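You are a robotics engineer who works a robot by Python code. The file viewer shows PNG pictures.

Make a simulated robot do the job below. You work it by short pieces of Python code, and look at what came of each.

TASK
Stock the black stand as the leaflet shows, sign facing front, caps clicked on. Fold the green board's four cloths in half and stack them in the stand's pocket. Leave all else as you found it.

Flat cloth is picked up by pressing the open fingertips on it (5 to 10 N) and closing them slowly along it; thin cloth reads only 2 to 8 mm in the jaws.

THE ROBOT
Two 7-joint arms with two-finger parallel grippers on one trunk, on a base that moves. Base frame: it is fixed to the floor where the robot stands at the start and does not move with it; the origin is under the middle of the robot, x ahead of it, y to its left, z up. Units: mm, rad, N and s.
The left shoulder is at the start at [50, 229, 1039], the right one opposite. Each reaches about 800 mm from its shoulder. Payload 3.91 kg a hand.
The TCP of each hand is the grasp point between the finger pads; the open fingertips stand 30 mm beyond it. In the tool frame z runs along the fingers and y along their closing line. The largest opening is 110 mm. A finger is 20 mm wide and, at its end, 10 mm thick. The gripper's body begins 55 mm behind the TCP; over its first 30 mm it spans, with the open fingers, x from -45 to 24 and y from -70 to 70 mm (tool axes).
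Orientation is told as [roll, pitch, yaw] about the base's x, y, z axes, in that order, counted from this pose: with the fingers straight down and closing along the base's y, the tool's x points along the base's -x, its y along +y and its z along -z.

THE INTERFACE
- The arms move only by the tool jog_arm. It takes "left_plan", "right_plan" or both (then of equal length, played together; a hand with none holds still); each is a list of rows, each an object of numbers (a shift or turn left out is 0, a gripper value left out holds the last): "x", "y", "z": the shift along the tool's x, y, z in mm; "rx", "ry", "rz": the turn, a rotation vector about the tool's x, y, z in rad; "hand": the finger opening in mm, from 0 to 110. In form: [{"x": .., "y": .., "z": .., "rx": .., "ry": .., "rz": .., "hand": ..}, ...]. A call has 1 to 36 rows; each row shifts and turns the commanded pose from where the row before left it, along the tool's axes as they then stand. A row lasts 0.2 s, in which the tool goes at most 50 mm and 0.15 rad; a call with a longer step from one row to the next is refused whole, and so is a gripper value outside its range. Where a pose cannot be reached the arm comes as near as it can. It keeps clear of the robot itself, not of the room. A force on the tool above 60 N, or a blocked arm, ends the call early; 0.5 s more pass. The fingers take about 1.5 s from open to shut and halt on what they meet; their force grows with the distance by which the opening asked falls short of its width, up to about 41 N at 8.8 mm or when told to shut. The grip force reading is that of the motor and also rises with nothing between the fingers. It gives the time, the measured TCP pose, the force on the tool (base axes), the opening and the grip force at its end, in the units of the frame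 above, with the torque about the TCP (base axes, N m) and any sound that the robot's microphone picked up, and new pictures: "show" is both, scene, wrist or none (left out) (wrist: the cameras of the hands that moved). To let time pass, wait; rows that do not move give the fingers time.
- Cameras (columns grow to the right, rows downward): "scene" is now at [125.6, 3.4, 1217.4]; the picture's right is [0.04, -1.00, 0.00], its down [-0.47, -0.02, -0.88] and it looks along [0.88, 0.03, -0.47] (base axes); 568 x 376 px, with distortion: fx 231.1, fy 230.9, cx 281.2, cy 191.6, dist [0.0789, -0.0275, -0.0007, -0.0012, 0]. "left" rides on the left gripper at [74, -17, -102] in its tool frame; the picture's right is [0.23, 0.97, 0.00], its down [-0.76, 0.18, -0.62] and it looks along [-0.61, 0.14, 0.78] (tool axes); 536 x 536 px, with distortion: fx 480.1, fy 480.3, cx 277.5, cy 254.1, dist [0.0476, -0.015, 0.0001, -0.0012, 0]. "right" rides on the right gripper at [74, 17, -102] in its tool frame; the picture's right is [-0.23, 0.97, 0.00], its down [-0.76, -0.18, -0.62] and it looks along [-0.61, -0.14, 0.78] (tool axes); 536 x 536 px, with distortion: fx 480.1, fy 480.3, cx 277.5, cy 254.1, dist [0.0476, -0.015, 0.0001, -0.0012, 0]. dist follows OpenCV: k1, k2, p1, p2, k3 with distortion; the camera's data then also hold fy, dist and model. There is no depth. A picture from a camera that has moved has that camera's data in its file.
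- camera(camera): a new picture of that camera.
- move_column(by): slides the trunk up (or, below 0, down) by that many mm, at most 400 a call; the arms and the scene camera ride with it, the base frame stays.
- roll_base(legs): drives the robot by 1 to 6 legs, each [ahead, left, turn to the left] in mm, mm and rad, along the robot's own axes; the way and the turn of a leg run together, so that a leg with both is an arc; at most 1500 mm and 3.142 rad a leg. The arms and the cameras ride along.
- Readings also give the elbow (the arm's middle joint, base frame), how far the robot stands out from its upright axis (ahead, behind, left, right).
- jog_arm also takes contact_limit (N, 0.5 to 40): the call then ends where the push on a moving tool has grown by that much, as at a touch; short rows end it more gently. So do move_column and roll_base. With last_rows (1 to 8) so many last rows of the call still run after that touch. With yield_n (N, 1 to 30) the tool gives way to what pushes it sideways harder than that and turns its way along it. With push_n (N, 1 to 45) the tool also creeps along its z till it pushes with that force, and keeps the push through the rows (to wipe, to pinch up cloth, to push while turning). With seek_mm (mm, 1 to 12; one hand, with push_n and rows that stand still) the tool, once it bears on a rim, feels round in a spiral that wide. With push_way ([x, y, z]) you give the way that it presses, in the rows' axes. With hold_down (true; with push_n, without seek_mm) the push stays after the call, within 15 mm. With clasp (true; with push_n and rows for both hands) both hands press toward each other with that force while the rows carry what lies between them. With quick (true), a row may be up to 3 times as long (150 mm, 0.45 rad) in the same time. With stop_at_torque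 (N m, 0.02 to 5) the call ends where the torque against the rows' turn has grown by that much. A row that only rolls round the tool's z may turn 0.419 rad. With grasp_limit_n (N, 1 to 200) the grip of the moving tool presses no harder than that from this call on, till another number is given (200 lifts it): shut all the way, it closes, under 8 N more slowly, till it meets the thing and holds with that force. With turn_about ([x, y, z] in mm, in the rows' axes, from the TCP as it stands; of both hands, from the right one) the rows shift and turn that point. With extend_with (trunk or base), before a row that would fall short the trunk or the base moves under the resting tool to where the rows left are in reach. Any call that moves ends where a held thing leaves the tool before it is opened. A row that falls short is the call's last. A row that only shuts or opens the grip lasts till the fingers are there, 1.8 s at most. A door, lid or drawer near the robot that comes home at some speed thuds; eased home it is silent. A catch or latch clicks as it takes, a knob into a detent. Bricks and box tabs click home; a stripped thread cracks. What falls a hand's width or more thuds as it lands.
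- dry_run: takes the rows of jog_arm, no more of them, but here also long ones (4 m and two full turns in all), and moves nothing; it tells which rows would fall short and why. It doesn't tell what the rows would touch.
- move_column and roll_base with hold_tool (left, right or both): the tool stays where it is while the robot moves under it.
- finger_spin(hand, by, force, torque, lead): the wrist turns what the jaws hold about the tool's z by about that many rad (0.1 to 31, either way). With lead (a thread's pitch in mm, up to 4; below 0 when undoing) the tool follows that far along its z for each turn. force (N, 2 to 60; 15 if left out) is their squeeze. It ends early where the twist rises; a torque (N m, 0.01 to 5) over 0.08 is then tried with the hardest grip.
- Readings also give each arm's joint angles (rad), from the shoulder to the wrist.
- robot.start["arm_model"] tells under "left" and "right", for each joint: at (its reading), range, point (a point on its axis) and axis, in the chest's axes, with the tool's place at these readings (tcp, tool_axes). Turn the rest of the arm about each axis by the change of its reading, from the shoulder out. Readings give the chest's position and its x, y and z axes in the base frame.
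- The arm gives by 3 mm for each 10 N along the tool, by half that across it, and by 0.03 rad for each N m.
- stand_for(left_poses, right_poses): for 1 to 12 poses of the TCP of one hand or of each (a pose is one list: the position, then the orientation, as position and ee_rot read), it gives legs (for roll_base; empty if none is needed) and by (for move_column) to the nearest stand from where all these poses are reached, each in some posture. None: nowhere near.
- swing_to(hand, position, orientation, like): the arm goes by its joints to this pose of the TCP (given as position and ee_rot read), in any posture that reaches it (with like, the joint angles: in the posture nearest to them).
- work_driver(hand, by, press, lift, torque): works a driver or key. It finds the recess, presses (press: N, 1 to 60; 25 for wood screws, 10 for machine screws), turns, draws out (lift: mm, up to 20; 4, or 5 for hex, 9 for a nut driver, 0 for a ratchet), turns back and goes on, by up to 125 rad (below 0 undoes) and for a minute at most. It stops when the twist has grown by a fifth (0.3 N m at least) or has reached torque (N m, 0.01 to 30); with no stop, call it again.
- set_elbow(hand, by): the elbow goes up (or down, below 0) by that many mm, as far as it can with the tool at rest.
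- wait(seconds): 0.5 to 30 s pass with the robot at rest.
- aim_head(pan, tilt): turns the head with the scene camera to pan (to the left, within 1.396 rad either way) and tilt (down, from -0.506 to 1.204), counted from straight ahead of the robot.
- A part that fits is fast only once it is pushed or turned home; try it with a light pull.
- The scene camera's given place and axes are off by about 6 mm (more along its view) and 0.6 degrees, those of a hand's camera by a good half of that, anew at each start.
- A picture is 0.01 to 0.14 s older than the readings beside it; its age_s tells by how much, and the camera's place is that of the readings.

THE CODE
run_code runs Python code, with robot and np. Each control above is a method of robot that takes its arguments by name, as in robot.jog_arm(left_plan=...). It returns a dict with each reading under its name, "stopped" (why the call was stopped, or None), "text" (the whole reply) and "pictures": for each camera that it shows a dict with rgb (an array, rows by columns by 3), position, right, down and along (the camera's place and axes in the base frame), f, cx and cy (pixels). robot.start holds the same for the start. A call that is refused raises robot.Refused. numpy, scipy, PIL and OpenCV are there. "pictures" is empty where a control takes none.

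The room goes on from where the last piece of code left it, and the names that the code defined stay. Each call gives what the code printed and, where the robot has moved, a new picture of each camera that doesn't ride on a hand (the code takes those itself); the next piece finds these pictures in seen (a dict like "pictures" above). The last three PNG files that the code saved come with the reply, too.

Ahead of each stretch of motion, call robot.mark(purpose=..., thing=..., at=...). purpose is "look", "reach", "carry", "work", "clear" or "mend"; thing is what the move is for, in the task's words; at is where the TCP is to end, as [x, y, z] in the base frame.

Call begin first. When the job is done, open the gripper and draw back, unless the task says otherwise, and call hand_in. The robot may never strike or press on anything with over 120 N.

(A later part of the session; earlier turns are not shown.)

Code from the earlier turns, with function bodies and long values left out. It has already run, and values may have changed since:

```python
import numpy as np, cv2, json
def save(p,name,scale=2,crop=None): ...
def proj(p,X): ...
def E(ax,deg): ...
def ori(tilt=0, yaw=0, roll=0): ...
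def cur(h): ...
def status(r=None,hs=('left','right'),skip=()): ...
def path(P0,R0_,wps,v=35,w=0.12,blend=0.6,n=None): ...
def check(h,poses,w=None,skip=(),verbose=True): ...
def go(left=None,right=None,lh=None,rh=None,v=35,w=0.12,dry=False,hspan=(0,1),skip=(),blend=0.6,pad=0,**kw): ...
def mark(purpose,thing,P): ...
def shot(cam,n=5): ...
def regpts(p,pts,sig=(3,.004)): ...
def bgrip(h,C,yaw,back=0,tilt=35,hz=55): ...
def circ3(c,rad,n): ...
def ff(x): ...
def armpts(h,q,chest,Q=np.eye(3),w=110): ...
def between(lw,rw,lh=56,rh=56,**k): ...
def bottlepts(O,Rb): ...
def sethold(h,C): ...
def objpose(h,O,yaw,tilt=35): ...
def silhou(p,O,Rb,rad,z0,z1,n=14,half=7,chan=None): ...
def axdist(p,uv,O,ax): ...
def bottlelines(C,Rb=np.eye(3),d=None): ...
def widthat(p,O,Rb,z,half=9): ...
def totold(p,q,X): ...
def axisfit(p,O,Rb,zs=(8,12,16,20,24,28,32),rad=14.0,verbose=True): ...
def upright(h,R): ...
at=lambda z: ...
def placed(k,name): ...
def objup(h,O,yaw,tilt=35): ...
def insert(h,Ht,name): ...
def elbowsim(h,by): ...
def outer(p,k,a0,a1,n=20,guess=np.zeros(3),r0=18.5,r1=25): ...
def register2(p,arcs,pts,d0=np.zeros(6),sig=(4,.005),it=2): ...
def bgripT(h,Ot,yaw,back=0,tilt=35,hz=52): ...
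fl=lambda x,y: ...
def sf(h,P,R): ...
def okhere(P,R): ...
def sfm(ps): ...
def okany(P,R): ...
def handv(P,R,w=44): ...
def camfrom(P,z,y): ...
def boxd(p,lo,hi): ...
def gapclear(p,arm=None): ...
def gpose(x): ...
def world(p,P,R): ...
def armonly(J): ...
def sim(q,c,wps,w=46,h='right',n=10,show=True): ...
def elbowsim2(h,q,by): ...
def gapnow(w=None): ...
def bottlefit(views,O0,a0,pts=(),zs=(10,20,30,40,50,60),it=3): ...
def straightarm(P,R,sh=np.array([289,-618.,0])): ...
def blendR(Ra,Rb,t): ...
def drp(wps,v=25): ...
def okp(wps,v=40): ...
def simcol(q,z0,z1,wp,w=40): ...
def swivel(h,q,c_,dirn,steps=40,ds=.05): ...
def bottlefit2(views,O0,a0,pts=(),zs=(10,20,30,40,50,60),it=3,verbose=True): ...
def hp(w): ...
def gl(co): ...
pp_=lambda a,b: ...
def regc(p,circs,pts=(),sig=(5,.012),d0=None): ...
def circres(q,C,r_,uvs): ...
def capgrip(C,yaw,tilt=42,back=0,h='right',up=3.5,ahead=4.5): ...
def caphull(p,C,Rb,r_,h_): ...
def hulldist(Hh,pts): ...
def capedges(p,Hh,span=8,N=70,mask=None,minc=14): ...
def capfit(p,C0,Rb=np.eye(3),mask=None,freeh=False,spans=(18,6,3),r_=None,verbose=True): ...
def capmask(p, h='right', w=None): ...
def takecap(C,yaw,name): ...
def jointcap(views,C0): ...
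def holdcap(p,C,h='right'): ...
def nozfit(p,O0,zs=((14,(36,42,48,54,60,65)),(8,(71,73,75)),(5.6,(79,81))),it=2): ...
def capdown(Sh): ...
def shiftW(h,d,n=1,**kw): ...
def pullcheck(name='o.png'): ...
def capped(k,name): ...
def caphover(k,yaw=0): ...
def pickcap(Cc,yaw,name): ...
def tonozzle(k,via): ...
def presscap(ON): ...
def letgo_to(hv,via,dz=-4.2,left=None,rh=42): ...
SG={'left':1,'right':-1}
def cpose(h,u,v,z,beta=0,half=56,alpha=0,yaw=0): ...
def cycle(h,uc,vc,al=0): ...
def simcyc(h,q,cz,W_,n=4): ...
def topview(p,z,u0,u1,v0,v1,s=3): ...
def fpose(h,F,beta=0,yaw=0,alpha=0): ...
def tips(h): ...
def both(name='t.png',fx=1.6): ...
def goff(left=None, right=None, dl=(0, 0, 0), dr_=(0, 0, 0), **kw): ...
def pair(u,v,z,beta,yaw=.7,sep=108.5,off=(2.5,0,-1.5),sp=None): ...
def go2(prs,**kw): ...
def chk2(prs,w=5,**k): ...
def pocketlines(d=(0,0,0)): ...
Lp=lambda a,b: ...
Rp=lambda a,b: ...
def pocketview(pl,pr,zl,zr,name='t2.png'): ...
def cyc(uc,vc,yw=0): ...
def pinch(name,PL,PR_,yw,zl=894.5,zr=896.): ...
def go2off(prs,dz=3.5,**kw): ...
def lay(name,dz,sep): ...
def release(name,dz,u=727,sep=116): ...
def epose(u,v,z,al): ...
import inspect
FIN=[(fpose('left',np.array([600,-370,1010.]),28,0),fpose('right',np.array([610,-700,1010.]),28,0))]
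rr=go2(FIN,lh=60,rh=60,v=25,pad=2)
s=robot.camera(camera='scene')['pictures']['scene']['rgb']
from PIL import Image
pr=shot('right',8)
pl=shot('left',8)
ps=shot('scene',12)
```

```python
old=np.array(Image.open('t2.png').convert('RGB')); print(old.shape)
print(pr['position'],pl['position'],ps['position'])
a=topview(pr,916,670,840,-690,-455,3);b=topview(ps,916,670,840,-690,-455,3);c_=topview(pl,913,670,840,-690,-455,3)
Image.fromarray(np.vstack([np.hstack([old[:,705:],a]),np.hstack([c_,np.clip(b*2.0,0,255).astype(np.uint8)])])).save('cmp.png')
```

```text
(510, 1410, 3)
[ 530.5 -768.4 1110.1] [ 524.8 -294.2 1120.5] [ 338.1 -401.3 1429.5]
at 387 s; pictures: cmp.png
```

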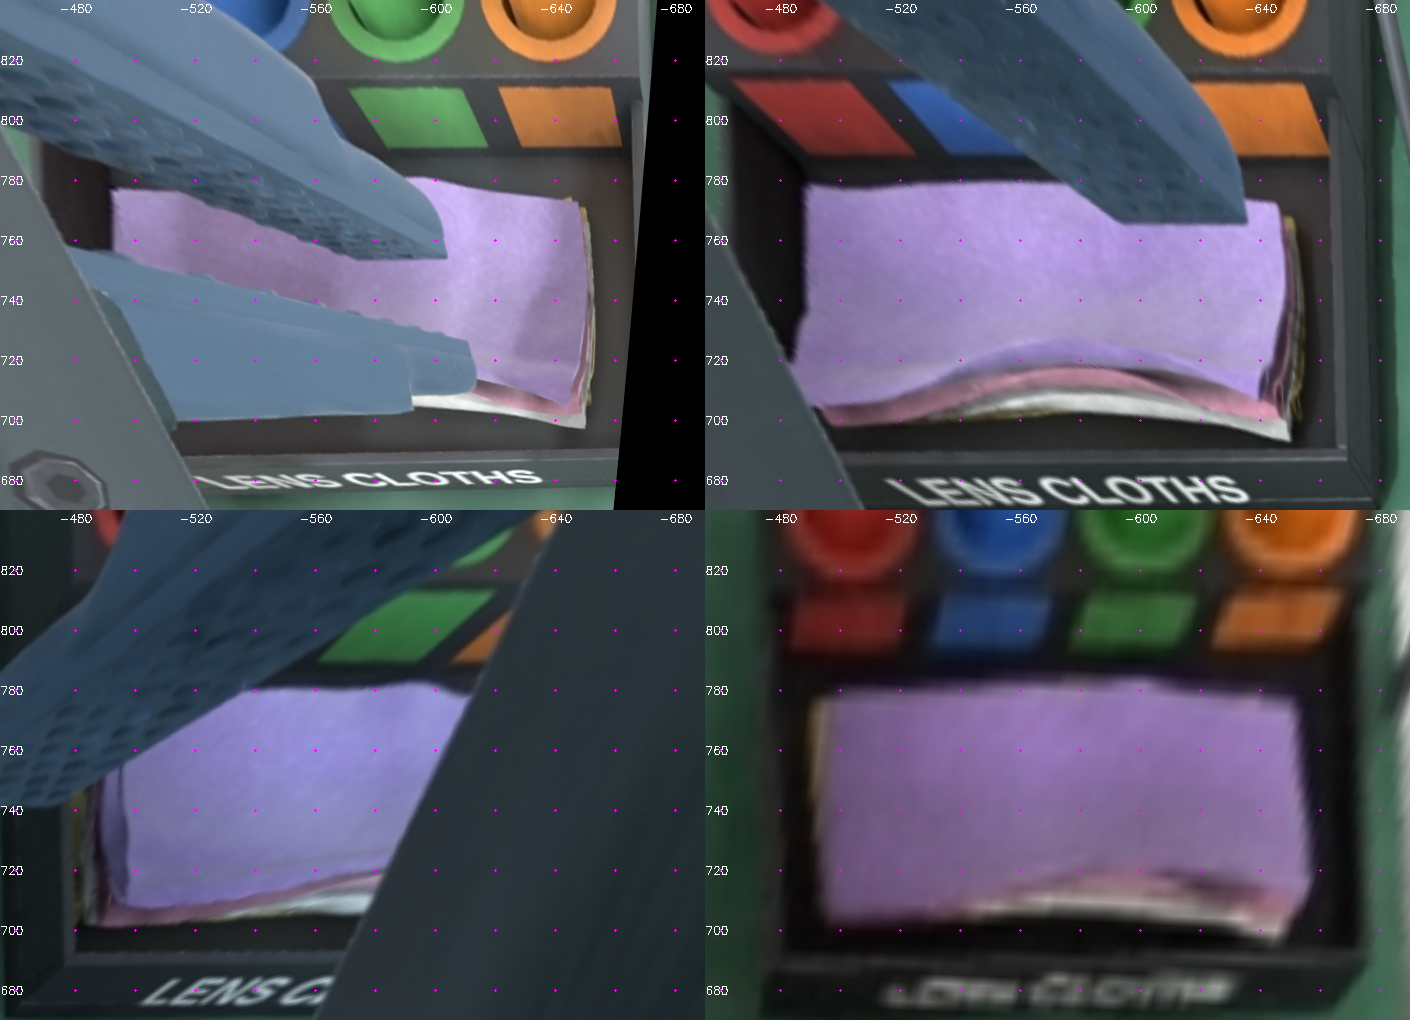

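```python
def tv(p,z,off=(0,0,0),s=1.5):
    us=np.arange(800,690,-1/s);vs=np.arange(-480,-665,-1/s);U,V=np.meshgrid(us,vs,indexing='ij')
    X=np.c_[U.ravel(),V.ravel(),np.full(U.size,z)]+np.array(off);uv=proj(p,X).astype(np.float32)
    return cv2.remap(p['rgb'].astype(np.float32).mean(2),uv[:,0].reshape(U.shape),uv[:,1].reshape(U.shape),cv2.INTER_LINEAR),us,vs
def hpf(a): 
    a=np.log(a+5);return cv2.GaussianBlur(a,(0,0),1.2)-cv2.GaussianBlur(a,(0,0),5)
prr=shot('right',20);pll=shot('left',20)
zs=np.arange(902,945,1.);res={}
for du in (1,2,3,4,5):
    C_=[]
    for z in zs:
        a,us,vs=tv(prr,z);b,_,_=tv(pll,z,(du,0,-2.5));a=np.clip(hpf(a),-.02,.02);b=np.clip(hpf(b),-.02,.02)
        G=lambda x:cv2.GaussianBlur(x,(0,0),10)
        C_.append(G(a*b)/np.sqrt(G(a*a)*G(b*b)+1e-14))
    res[du]=np.array(C_)
for du,C_ in res.items():
    print('du',du)
    for u_ in (770,755,740,728):
        i=np.argmin(abs(us-u_));print(u_,[(int(zs[C_[:,i,j].argmax()]),round(float(C_[:,i,j].max()),2)) for j in [np.argmin(abs(vs-v_)) for v_ in (-510,-525,-540,-555,-570,-585,-600)]])
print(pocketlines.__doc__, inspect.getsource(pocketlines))
```

```text
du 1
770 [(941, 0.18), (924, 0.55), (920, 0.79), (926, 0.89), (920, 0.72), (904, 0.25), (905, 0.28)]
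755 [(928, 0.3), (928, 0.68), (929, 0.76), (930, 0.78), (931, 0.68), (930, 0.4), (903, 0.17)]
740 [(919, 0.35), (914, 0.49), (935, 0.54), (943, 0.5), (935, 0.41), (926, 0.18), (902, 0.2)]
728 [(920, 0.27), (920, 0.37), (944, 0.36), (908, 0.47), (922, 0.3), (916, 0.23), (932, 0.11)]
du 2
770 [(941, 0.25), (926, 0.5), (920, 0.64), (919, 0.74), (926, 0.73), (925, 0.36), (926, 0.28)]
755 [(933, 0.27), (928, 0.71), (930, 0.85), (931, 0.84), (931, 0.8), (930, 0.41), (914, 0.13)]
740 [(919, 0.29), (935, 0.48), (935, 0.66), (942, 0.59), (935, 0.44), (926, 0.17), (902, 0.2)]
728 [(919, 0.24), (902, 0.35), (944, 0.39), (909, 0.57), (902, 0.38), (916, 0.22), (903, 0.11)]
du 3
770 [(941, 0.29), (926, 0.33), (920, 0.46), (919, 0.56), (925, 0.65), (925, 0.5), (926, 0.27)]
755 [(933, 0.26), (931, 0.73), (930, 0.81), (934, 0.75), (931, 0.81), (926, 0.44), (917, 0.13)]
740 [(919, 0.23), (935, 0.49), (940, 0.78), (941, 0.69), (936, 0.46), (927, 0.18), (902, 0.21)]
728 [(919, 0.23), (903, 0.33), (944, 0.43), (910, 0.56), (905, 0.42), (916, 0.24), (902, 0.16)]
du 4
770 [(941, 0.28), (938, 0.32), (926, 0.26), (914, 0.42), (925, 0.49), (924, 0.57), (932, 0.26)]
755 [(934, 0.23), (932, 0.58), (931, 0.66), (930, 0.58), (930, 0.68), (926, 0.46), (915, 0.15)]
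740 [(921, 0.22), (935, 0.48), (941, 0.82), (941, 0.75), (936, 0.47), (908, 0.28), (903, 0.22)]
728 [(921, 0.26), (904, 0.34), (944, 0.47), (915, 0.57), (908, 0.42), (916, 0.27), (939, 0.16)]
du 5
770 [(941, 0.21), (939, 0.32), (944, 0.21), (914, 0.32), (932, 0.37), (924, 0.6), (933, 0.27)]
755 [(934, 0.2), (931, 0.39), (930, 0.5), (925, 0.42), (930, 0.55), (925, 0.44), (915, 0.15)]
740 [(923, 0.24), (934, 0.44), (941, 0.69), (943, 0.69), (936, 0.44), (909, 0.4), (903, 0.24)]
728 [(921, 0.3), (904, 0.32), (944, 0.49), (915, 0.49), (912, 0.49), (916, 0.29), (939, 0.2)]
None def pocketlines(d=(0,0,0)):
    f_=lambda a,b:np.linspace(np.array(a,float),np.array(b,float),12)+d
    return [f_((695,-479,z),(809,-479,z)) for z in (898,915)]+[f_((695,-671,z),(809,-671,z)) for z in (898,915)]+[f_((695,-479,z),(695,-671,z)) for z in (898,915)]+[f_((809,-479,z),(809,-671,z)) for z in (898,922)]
at 387 s; pictures: none, as the robot has not moved
```

```python
def ppose(F,beta,turn=-90):
    R=E('y',-beta)@E('z',turn)@ori(0,-90*SG['right']);return np.array(F,float)-30*R[:,2],R
print(ppose((718,-577,960),5))
PAT=[ppose((700,-590,985),10),ppose((718,-577,957),5)+(12,)]
DOWN=[ppose((718,-577,913),5)]
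check('right',path(*cur('right'),PAT+DOWN,25),36);between(None,PAT+DOWN,lh=60,rh=36)
go(right=PAT+DOWN,rh=36,v=25,dry=True)
```

```text
(array([ 715.4, -577. ,  989.9]), array([[-1. ,  0. ,  0.1],
       [ 0. ,  1. ,  0. ],
       [-0.1,  0. , -1. ]]))
check right 20 rows; ikerr 0.0 [(-5, ('shelf', 'wrist')), (12, ('pfront', 'finger')), (20, ('board', 'finger')), (29, ('leaflet', 'wrist')), (66, ('pright', 'finger'))] q [0.91, 0.68, -1.13, 1.68, 1.0, -1.55, 0.88] elbow [ 494.7 -797.7 1130.2]
between arms (147, 16, 'body', 'cam')
check right 20 rows; ikerr 0.0 [(-5, ('shelf', 'wrist')), (12, ('pfront', 'finger')), (20, ('board', 'finger')), (29, ('leaflet', 'wrist')), (66, ('pright', 'finger'))] q [0.91, 0.68, -1.13, 1.68, 1.0, -1.55, 0.88] elbow [ 494.7 -797.7 1130.2]
every row is in reach
at 387 s; pictures: scene
```

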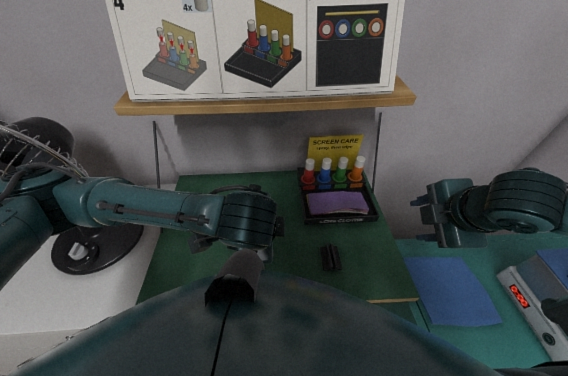

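```python
for b1,b2 in ((24,14),(20,12),(26,18)):
    PAT=[ppose((695,-595,980),b1+2),ppose((722,-577,957),b1)+(12,)]
    DOWN=[ppose((722,-577,915),b2)]
    print(b1,b2);check('right',path(*cur('right'),PAT+DOWN,25),36)
between(None,PAT+DOWN,lh=60,rh=36)
```

```text
24 14
check right 20 rows; ikerr 0.0 [(16, ('pfront', 'finger')), (21, ('board', 'finger')), (48, ('shelf', 'wrist')), (66, ('pright', 'finger')), (107, ('shelf', 'body'))] q [0.86, 0.73, -1.14, 1.8, 0.86, -1.47, 0.96] elbow [ 480.  -811.  1127.4]
20 12
check right 20 rows; ikerr 0.0 [(16, ('pfront', 'finger')), (21, ('board', 'finger')), (36, ('shelf', 'wrist')), (66, ('pright', 'finger')), (72, ('leaflet', 'wrist'))] q [0.87, 0.72, -1.14, 1.78, 0.89, -1.48, 0.94] elbow [ 483.9 -808.  1128.5]
26 18
check right 20 rows; ikerr 0.0 [(15, ('pfront', 'finger')), (21, ('board', 'finger')), (56, ('shelf', 'wrist')), (66, ('pright', 'finger')), (93, ('holder', 'finger'))] q [0.83, 0.75, -1.14, 1.86, 0.78, -1.43, 1.0] elbow [ 472.5 -816.6 1125.5]
between arms (141, 17, 'finger', 'body')
at 387 s; pictures: none, as the robot has not moved
```

```python
PAT=[ppose((695,-595,980),22),ppose((722,-577,957),20)+(12,)]
mark('reach','stack of cloths',PAT[-1][0])
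rr=go(right=PAT,rh=36,v=25,pad=2);status(rr);print(tips('right'))
p2=shot('right',8);save(p2,'r.png',2)
```

```text
["right joints allow a turn about the tool's z of: [2.967, -4.363]"]
left P [ 584.6 -370.3 1036.5] z [0.468, 0.0, -0.884] y [0.884, 0.007, 0.468] F [ 1.3 -0.3  0.5] T [0.04, 0.19, 0.02] open 60.5 gf 0.0
    q [1.2, 0.32, -1.55, 2.23, 0.75, -1.83, 0.22] elbow [ 569.   -80.3 1171. ] [(23, 'fan', 'upper'), (99, 'shelf', 'upper'), (100, 'board', 'finger')]
right P [ 712.5 -576.8  985.8] z [0.344, -0.002, -0.939] y [0.005, 1.0, -0.0] F [ 2.5 -1.2  2.1] T [0.16, 0.39, 0.0] open 36.0 gf 0.0
    q [0.89, 0.78, -1.11, 1.94, 0.82, -1.5, 1.02] elbow [ 476.1 -822.4 1140.1] [(34, 'shelf', 'wrist'), (44, 'pfront', 'finger'), (63, 'board', 'finger')]
t 391.4 chest [ 239.3 -389.1 1279.6]
[ 722.8 -576.8  957.6]
at 391 s; pictures: scene, r.png
```

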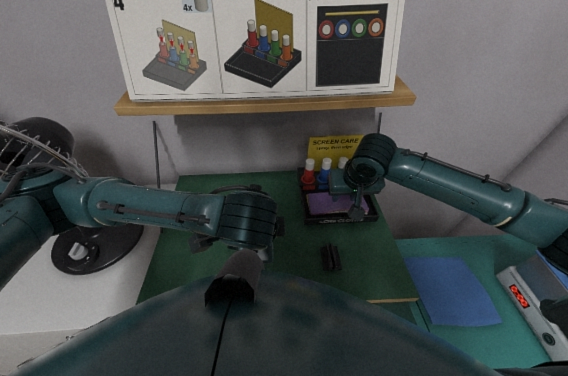

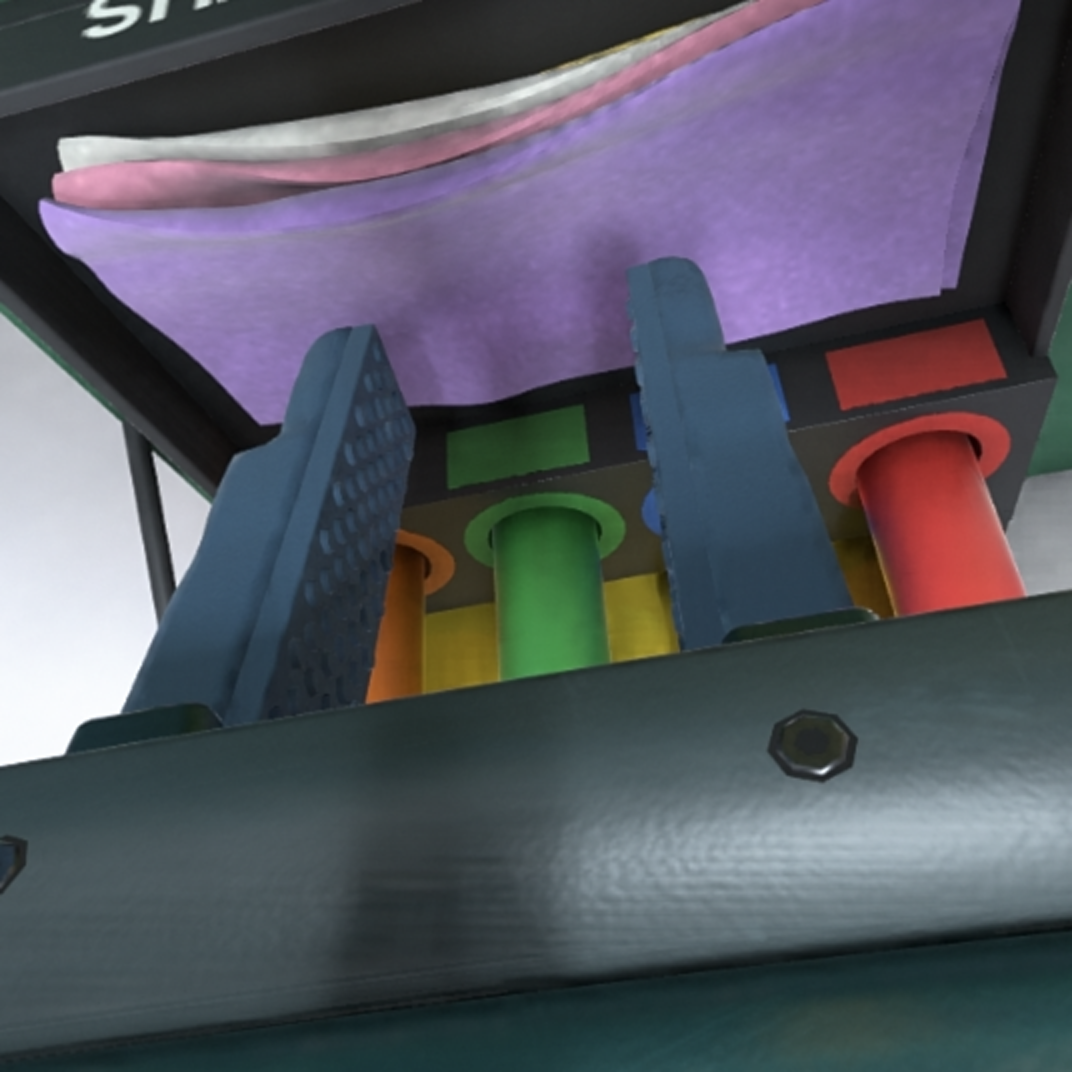

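```python
p2=shot('right',16)
def hmap(pa,pb,dus=(0,),z1=950):
    zs=np.arange(902,z1,1.)
    for du in dus:
        C_=[]
        for z in zs:
            a,us,vs=tv(pa,z);b,_,_=tv(pb,z,(du,0,0));a=np.clip(hpf(a),-.02,.02);b=np.clip(hpf(b),-.02,.02)
            G=lambda x:cv2.GaussianBlur(x,(0,0),8)
            C_.append(G(a*b)/np.sqrt(G(a*a)*G(b*b)+1e-14))
        C_=np.array(C_);print('du',du)
        for u_ in (765,750,735,722,712):
            i=np.argmin(abs(us-u_));print(u_,[(int(zs[C_[:,i,j].argmax()]),round(float(C_[:,i,j].max()),2)) for j in [np.argmin(abs(vs-v_)) for v_ in (-510,-530,-550,-570,-590,-610,-630)]])
hmap(prr,p2,(-1,0,1))
print(p2['position'])
ims=[np.hstack([topview(p_,z,670,800,-680,-470,3) for p_ in (prr,p2)]) for z in (916,928,940)]
Image.fromarray(np.vstack(ims)).save('cmp.png')
```

```text
du -1
765 [(923, 0.66), (921, 0.67), (940, 0.21), (921, 0.22), (902, 0.18), (908, 0.26), (903, 0.39)]
750 [(923, 0.57), (929, 0.52), (949, 0.52), (925, 0.36), (910, 0.16), (948, 0.27), (924, 0.41)]
735 [(923, 0.59), (942, 0.35), (902, 0.5), (921, 0.37), (946, 0.32), (915, 0.07), (931, 0.37)]
722 [(949, 0.51), (918, 0.43), (902, 0.54), (917, 0.26), (949, 0.17), (941, 0.24), (940, 0.16)]
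712 [(949, 0.5), (902, 0.6), (925, 0.4), (926, 0.2), (943, 0.26), (949, 0.33), (939, 0.36)]
du 0
765 [(924, 0.82), (921, 0.78), (902, 0.26), (927, 0.37), (902, 0.28), (908, 0.29), (904, 0.39)]
750 [(923, 0.64), (932, 0.6), (949, 0.42), (949, 0.41), (923, 0.22), (948, 0.31), (924, 0.38)]
735 [(923, 0.64), (942, 0.4), (902, 0.5), (922, 0.33), (903, 0.39), (916, 0.2), (932, 0.34)]
722 [(949, 0.51), (918, 0.45), (904, 0.61), (902, 0.29), (920, 0.29), (922, 0.3), (928, 0.19)]
712 [(949, 0.51), (902, 0.65), (926, 0.43), (927, 0.28), (943, 0.3), (941, 0.34), (938, 0.39)]
du 1
765 [(922, 0.94), (923, 0.89), (902, 0.22), (927, 0.59), (902, 0.36), (908, 0.3), (905, 0.36)]
750 [(921, 0.77), (935, 0.72), (949, 0.34), (938, 0.52), (948, 0.31), (948, 0.33), (925, 0.33)]
735 [(922, 0.74), (918, 0.57), (904, 0.34), (912, 0.34), (904, 0.5), (917, 0.31), (933, 0.32)]
722 [(924, 0.54), (920, 0.5), (906, 0.61), (902, 0.32), (918, 0.56), (921, 0.45), (928, 0.2)]
712 [(948, 0.52), (905, 0.64), (907, 0.48), (904, 0.43), (905, 0.49), (904, 0.47), (904, 0.4)]
[ 614.3 -555.4 1051.8]
at 391 s; pictures: cmp.png
```

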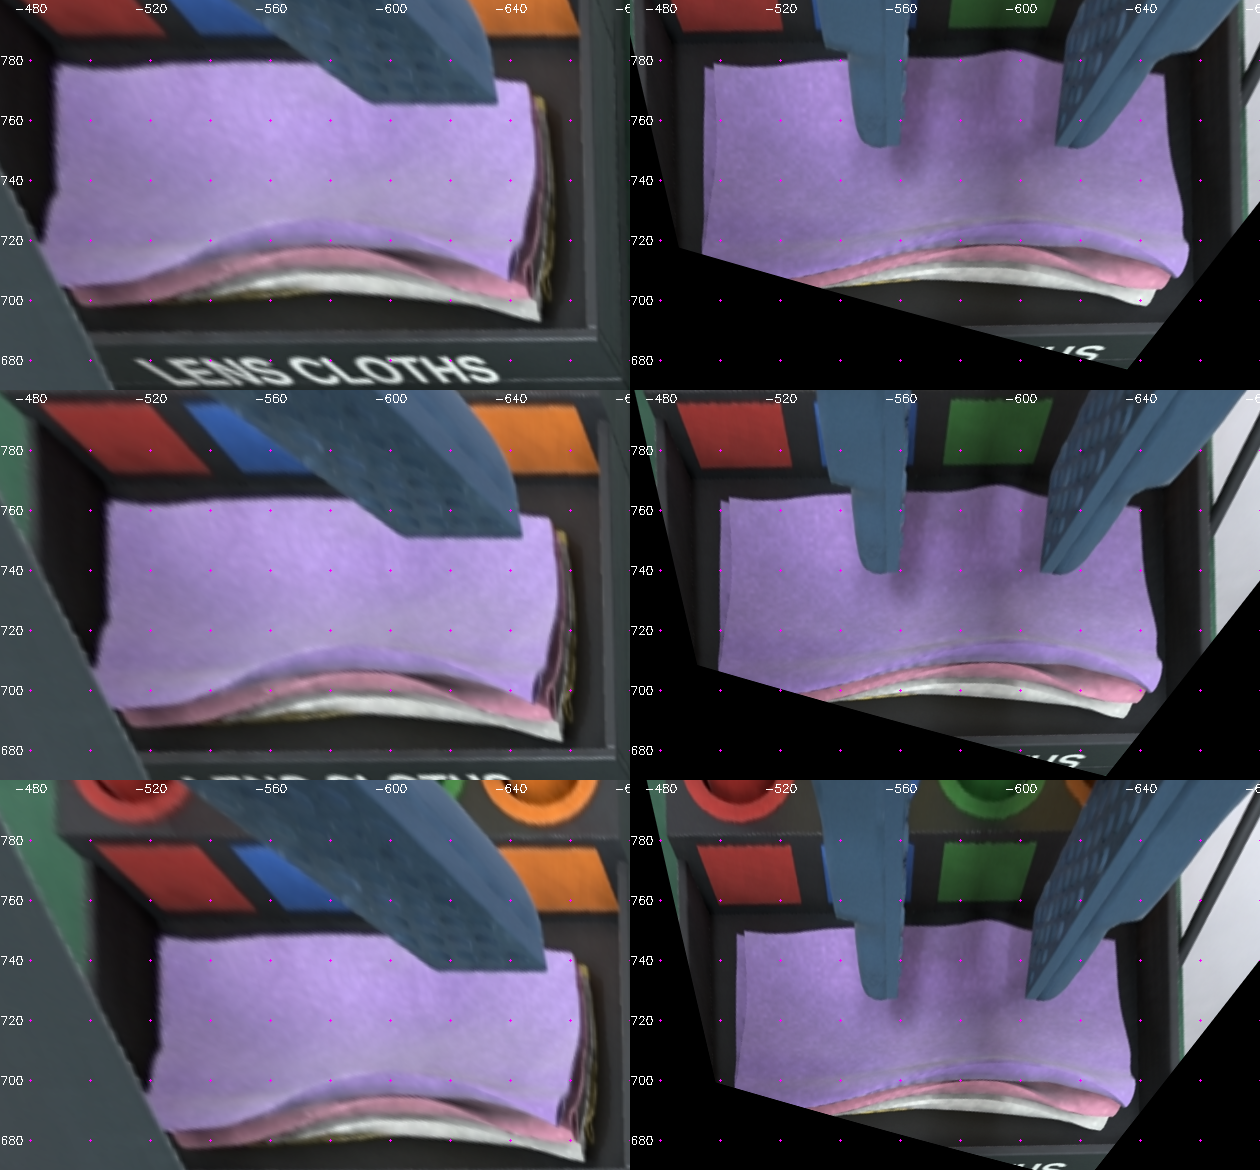

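```python
DOWN=[ppose((719,-582,938),16),ppose((719,-582,913),14)+(5,)]
check('right',path(*cur('right'),DOWN,8),36)
mark('work','stack of cloths',DOWN[-1][0])
rr=go(right=DOWN,v=8,pad=2,contact_limit=4);status(rr);print(tips('right'),rr['stopped'])
p3=shot('right',6);save(p3,'r.png',2)
```

```text
check right 10 rows; ikerr 0.0 [(13, ('pfront', 'finger')), (19, ('board', 'finger')), (34, ('shelf', 'wrist')), (61, ('pright', 'finger')), (70, ('leaflet', 'wrist'))] q [0.85, 0.75, -1.14, 1.81, 0.86, -1.46, 0.96] elbow [ 476.1 -815.2 1128.3]
["right joints allow a turn about the tool's z of: [2.967, -4.189]"]
left P [ 584.5 -370.3 1036.5] z [0.468, 0.0, -0.884] y [0.884, 0.007, 0.468] F [ 1.5 -0.   0.7] T [0.02, 0.21, 0.0] open 60.5 gf 0.0
    q [1.2, 0.32, -1.55, 2.23, 0.75, -1.83, 0.22] elbow [ 569.   -80.3 1171. ] [(24, 'fan', 'upper'), (99, 'shelf', 'upper'), (100, 'board', 'finger')]
right P [ 711.  -582.3  942. ] z [0.237, 0.005, -0.972] y [-0.002, 1.0, 0.005] F [-0.2 -0.4  1.2] T [0.06, -0.01, 0.01] open 36.0 gf 0.1
    q [0.84, 0.75, -1.13, 1.81, 0.86, -1.46, 0.95] elbow [ 475.2 -815.9 1127. ] [(12, 'pfront', 'finger'), (19, 'board', 'finger'), (59, 'shelf', 'wrist')]
t 394.1 chest [ 239.2 -389.1 1279.7]
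[ 718.1 -582.1  912.9] None
at 394 s; pictures: scene, r.png
```

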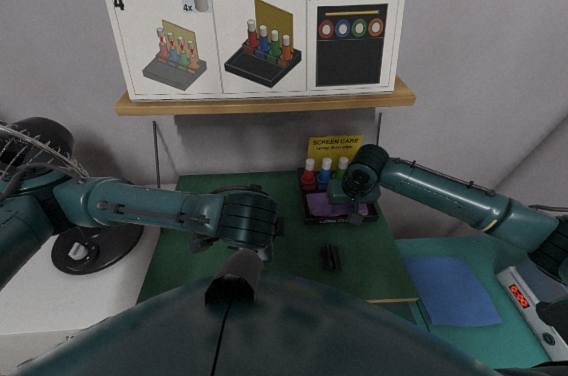

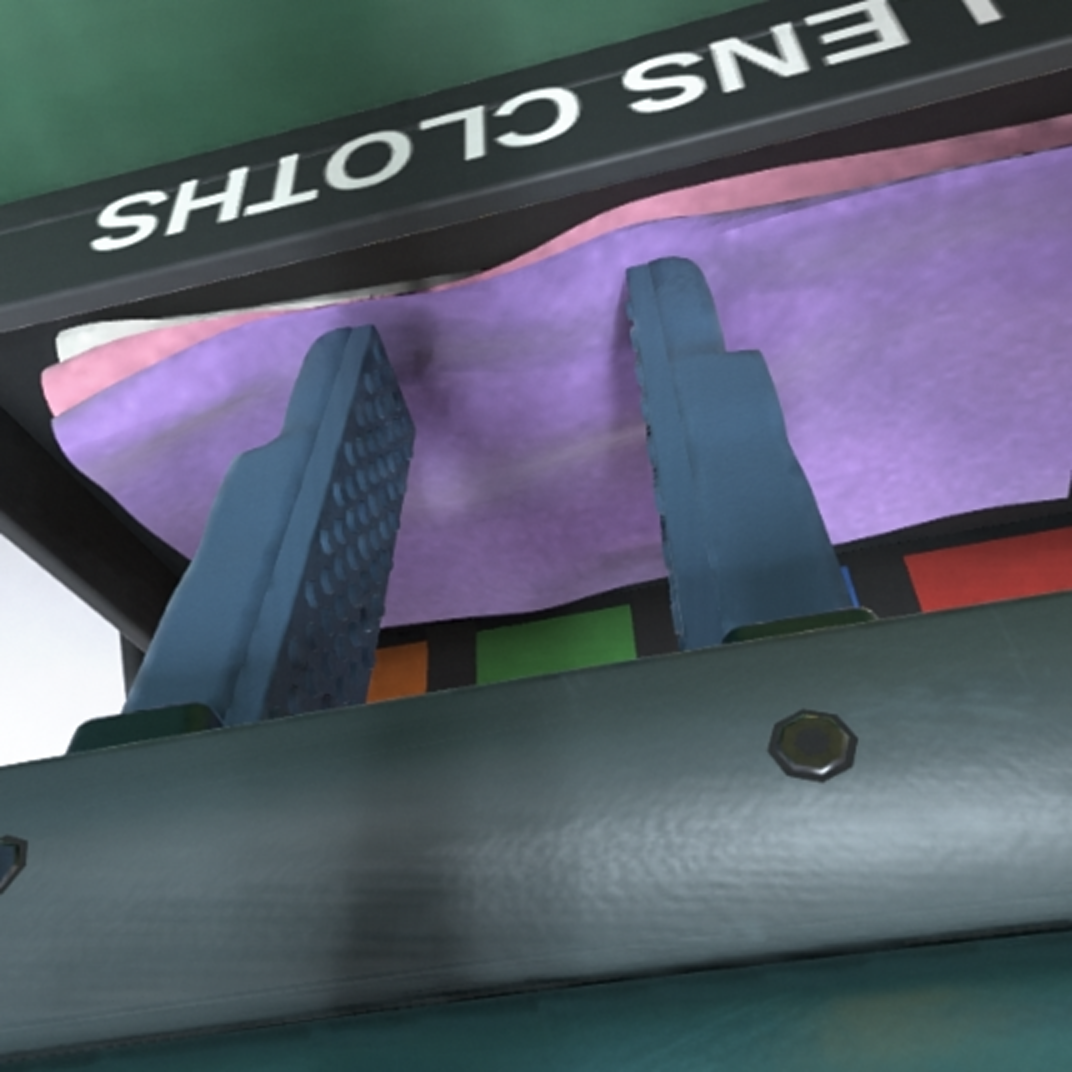

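```python
UP=[ppose((718,-582,945),17)+(10,),ppose((690,-592,985),24),ppose((615,-640,1010),26)]
check('right',path(*cur('right'),UP,25),60);between(None,UP,lh=60,rh=60)
mark('clear','stack of cloths',UP[-1][0])
rr=go(right=UP,rh=60,hspan=(.55,1),v=25,pad=2);status(rr)
p4=shot('right',12);save(p4,'r.png',2)
ps2=shot('scene',12);save(ps2,'s.png',12,(295,180,385,228))
pl4=shot('left',12)
ims=[np.hstack([topview(p_,916,670,800,-680,-470,3) for p_ in (prr,p4)]),np.hstack([np.clip(2.*topview(p_,916,670,800,-680,-470,3),0,255).astype(np.uint8) for p_ in (ps,ps2)]),np.hstack([topview(p_,916,670,800,-680,-470,3) for p_ in (pll,pl4)])]
Image.fromarray(np.vstack(ims)).save('cmp.png');print(p4['position'])
```

```text
check right 11 rows; ikerr 0.0 [(12, ('pfront', 'finger')), (23, ('board', 'finger')), (39, ('shelf', 'wrist')), (49, ('pright', 'finger')), (88, ('holder', 'finger'))] q [0.75, 1.24, -1.02, 2.46, 0.82, -1.43, 1.17] elbow [ 377.8 -905.5 1202. ]
between arms (145, 4, 'body', 'body')
["right joints allow a turn about the tool's z of: [2.618, -4.189]"]
left P [ 584.8 -370.3 1036.4] z [0.466, 0.0, -0.885] y [0.885, 0.007, 0.466] F [ 1.4 -0.   0.5] T [0.02, 0.19, 0.0] open 60.5 gf 0.1
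    q [1.2, 0.32, -1.55, 2.23, 0.75, -1.83, 0.22] elbow [ 569.   -80.3 1171. ] [(23, 'fan', 'upper'), (99, 'shelf', 'upper'), (100, 'board', 'finger')]
right P [ 602.3 -639.6 1037.1] z [0.435, -0.002, -0.9] y [-0.001, 1.0, -0.003] F [ 0.3 -0.7 -0.4] T [0.08, 0.02, 0.05] open 60.0 gf 0.1
    q [0.76, 1.24, -1.02, 2.46, 0.83, -1.43, 1.16] elbow [ 379.3 -905.2 1200.9] [(105, 'holder', 'finger'), (114, 'board', 'finger'), (118, 'pfront', 'finger')]
t 396.8 chest [ 239.4 -389.1 1279.5]
[ 498.  -618.7 1093.2]
at 397 s; pictures: scene, r.png, s.png, cmp.png
```

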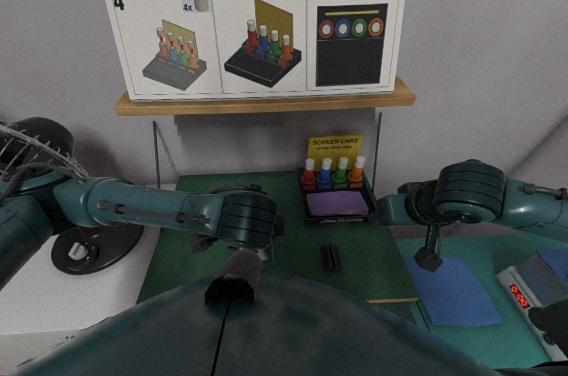

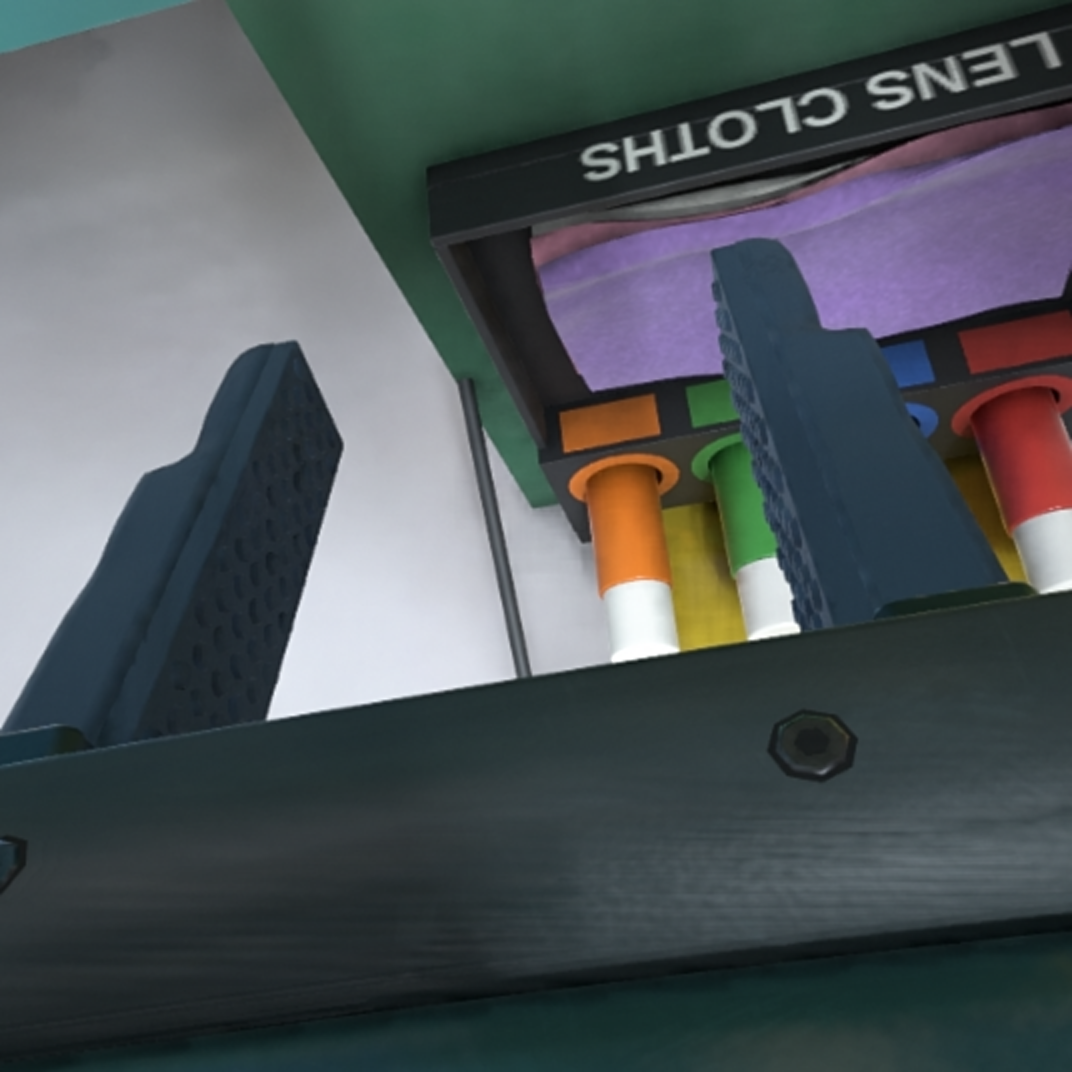

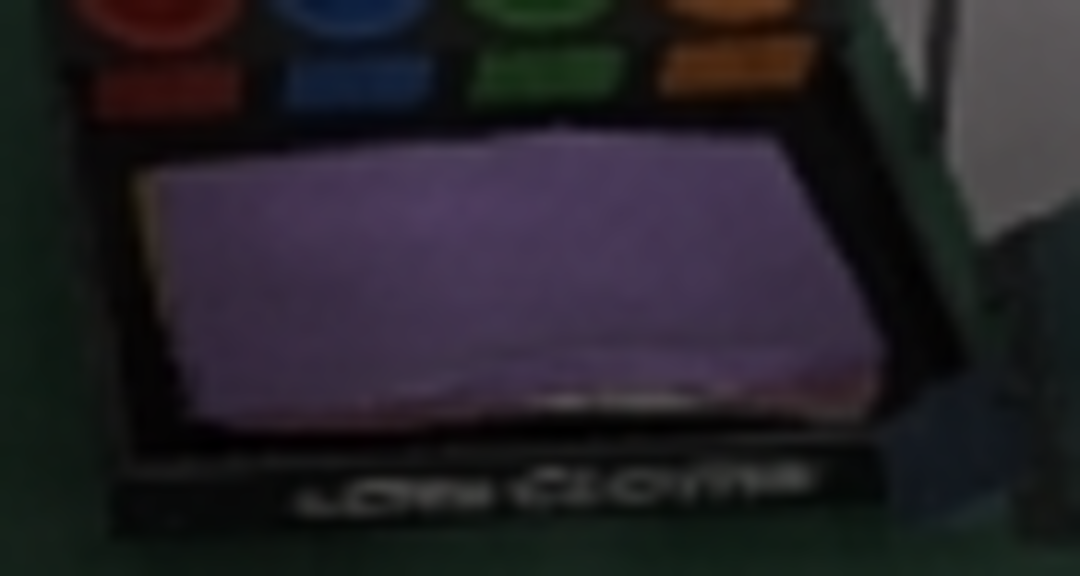

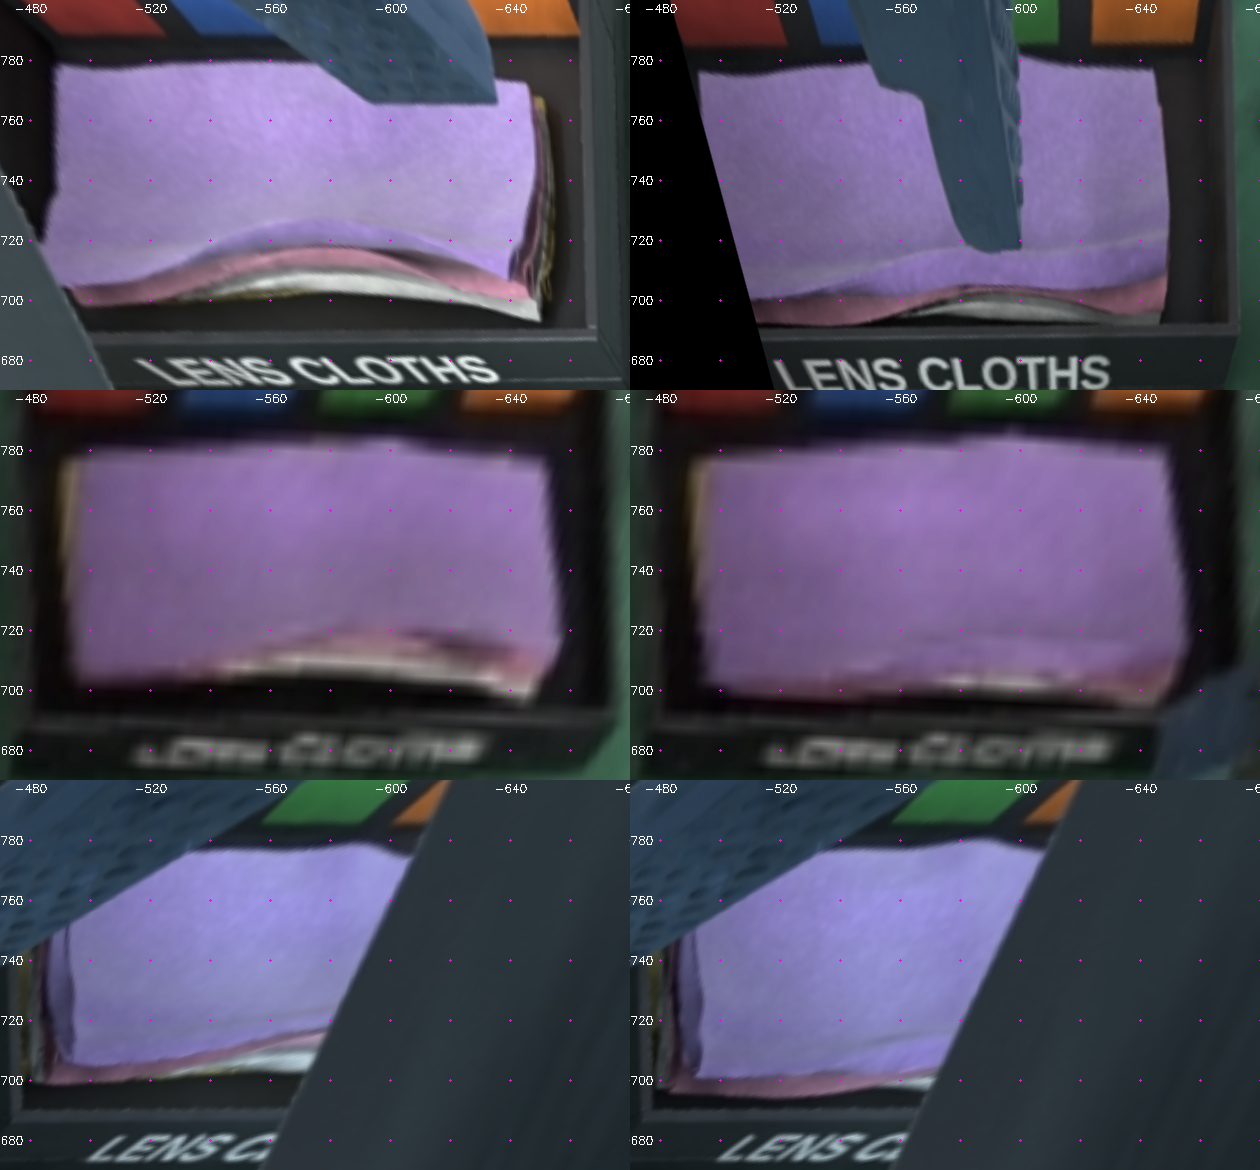

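Request:
hand_in()

```text
Handed in.
```

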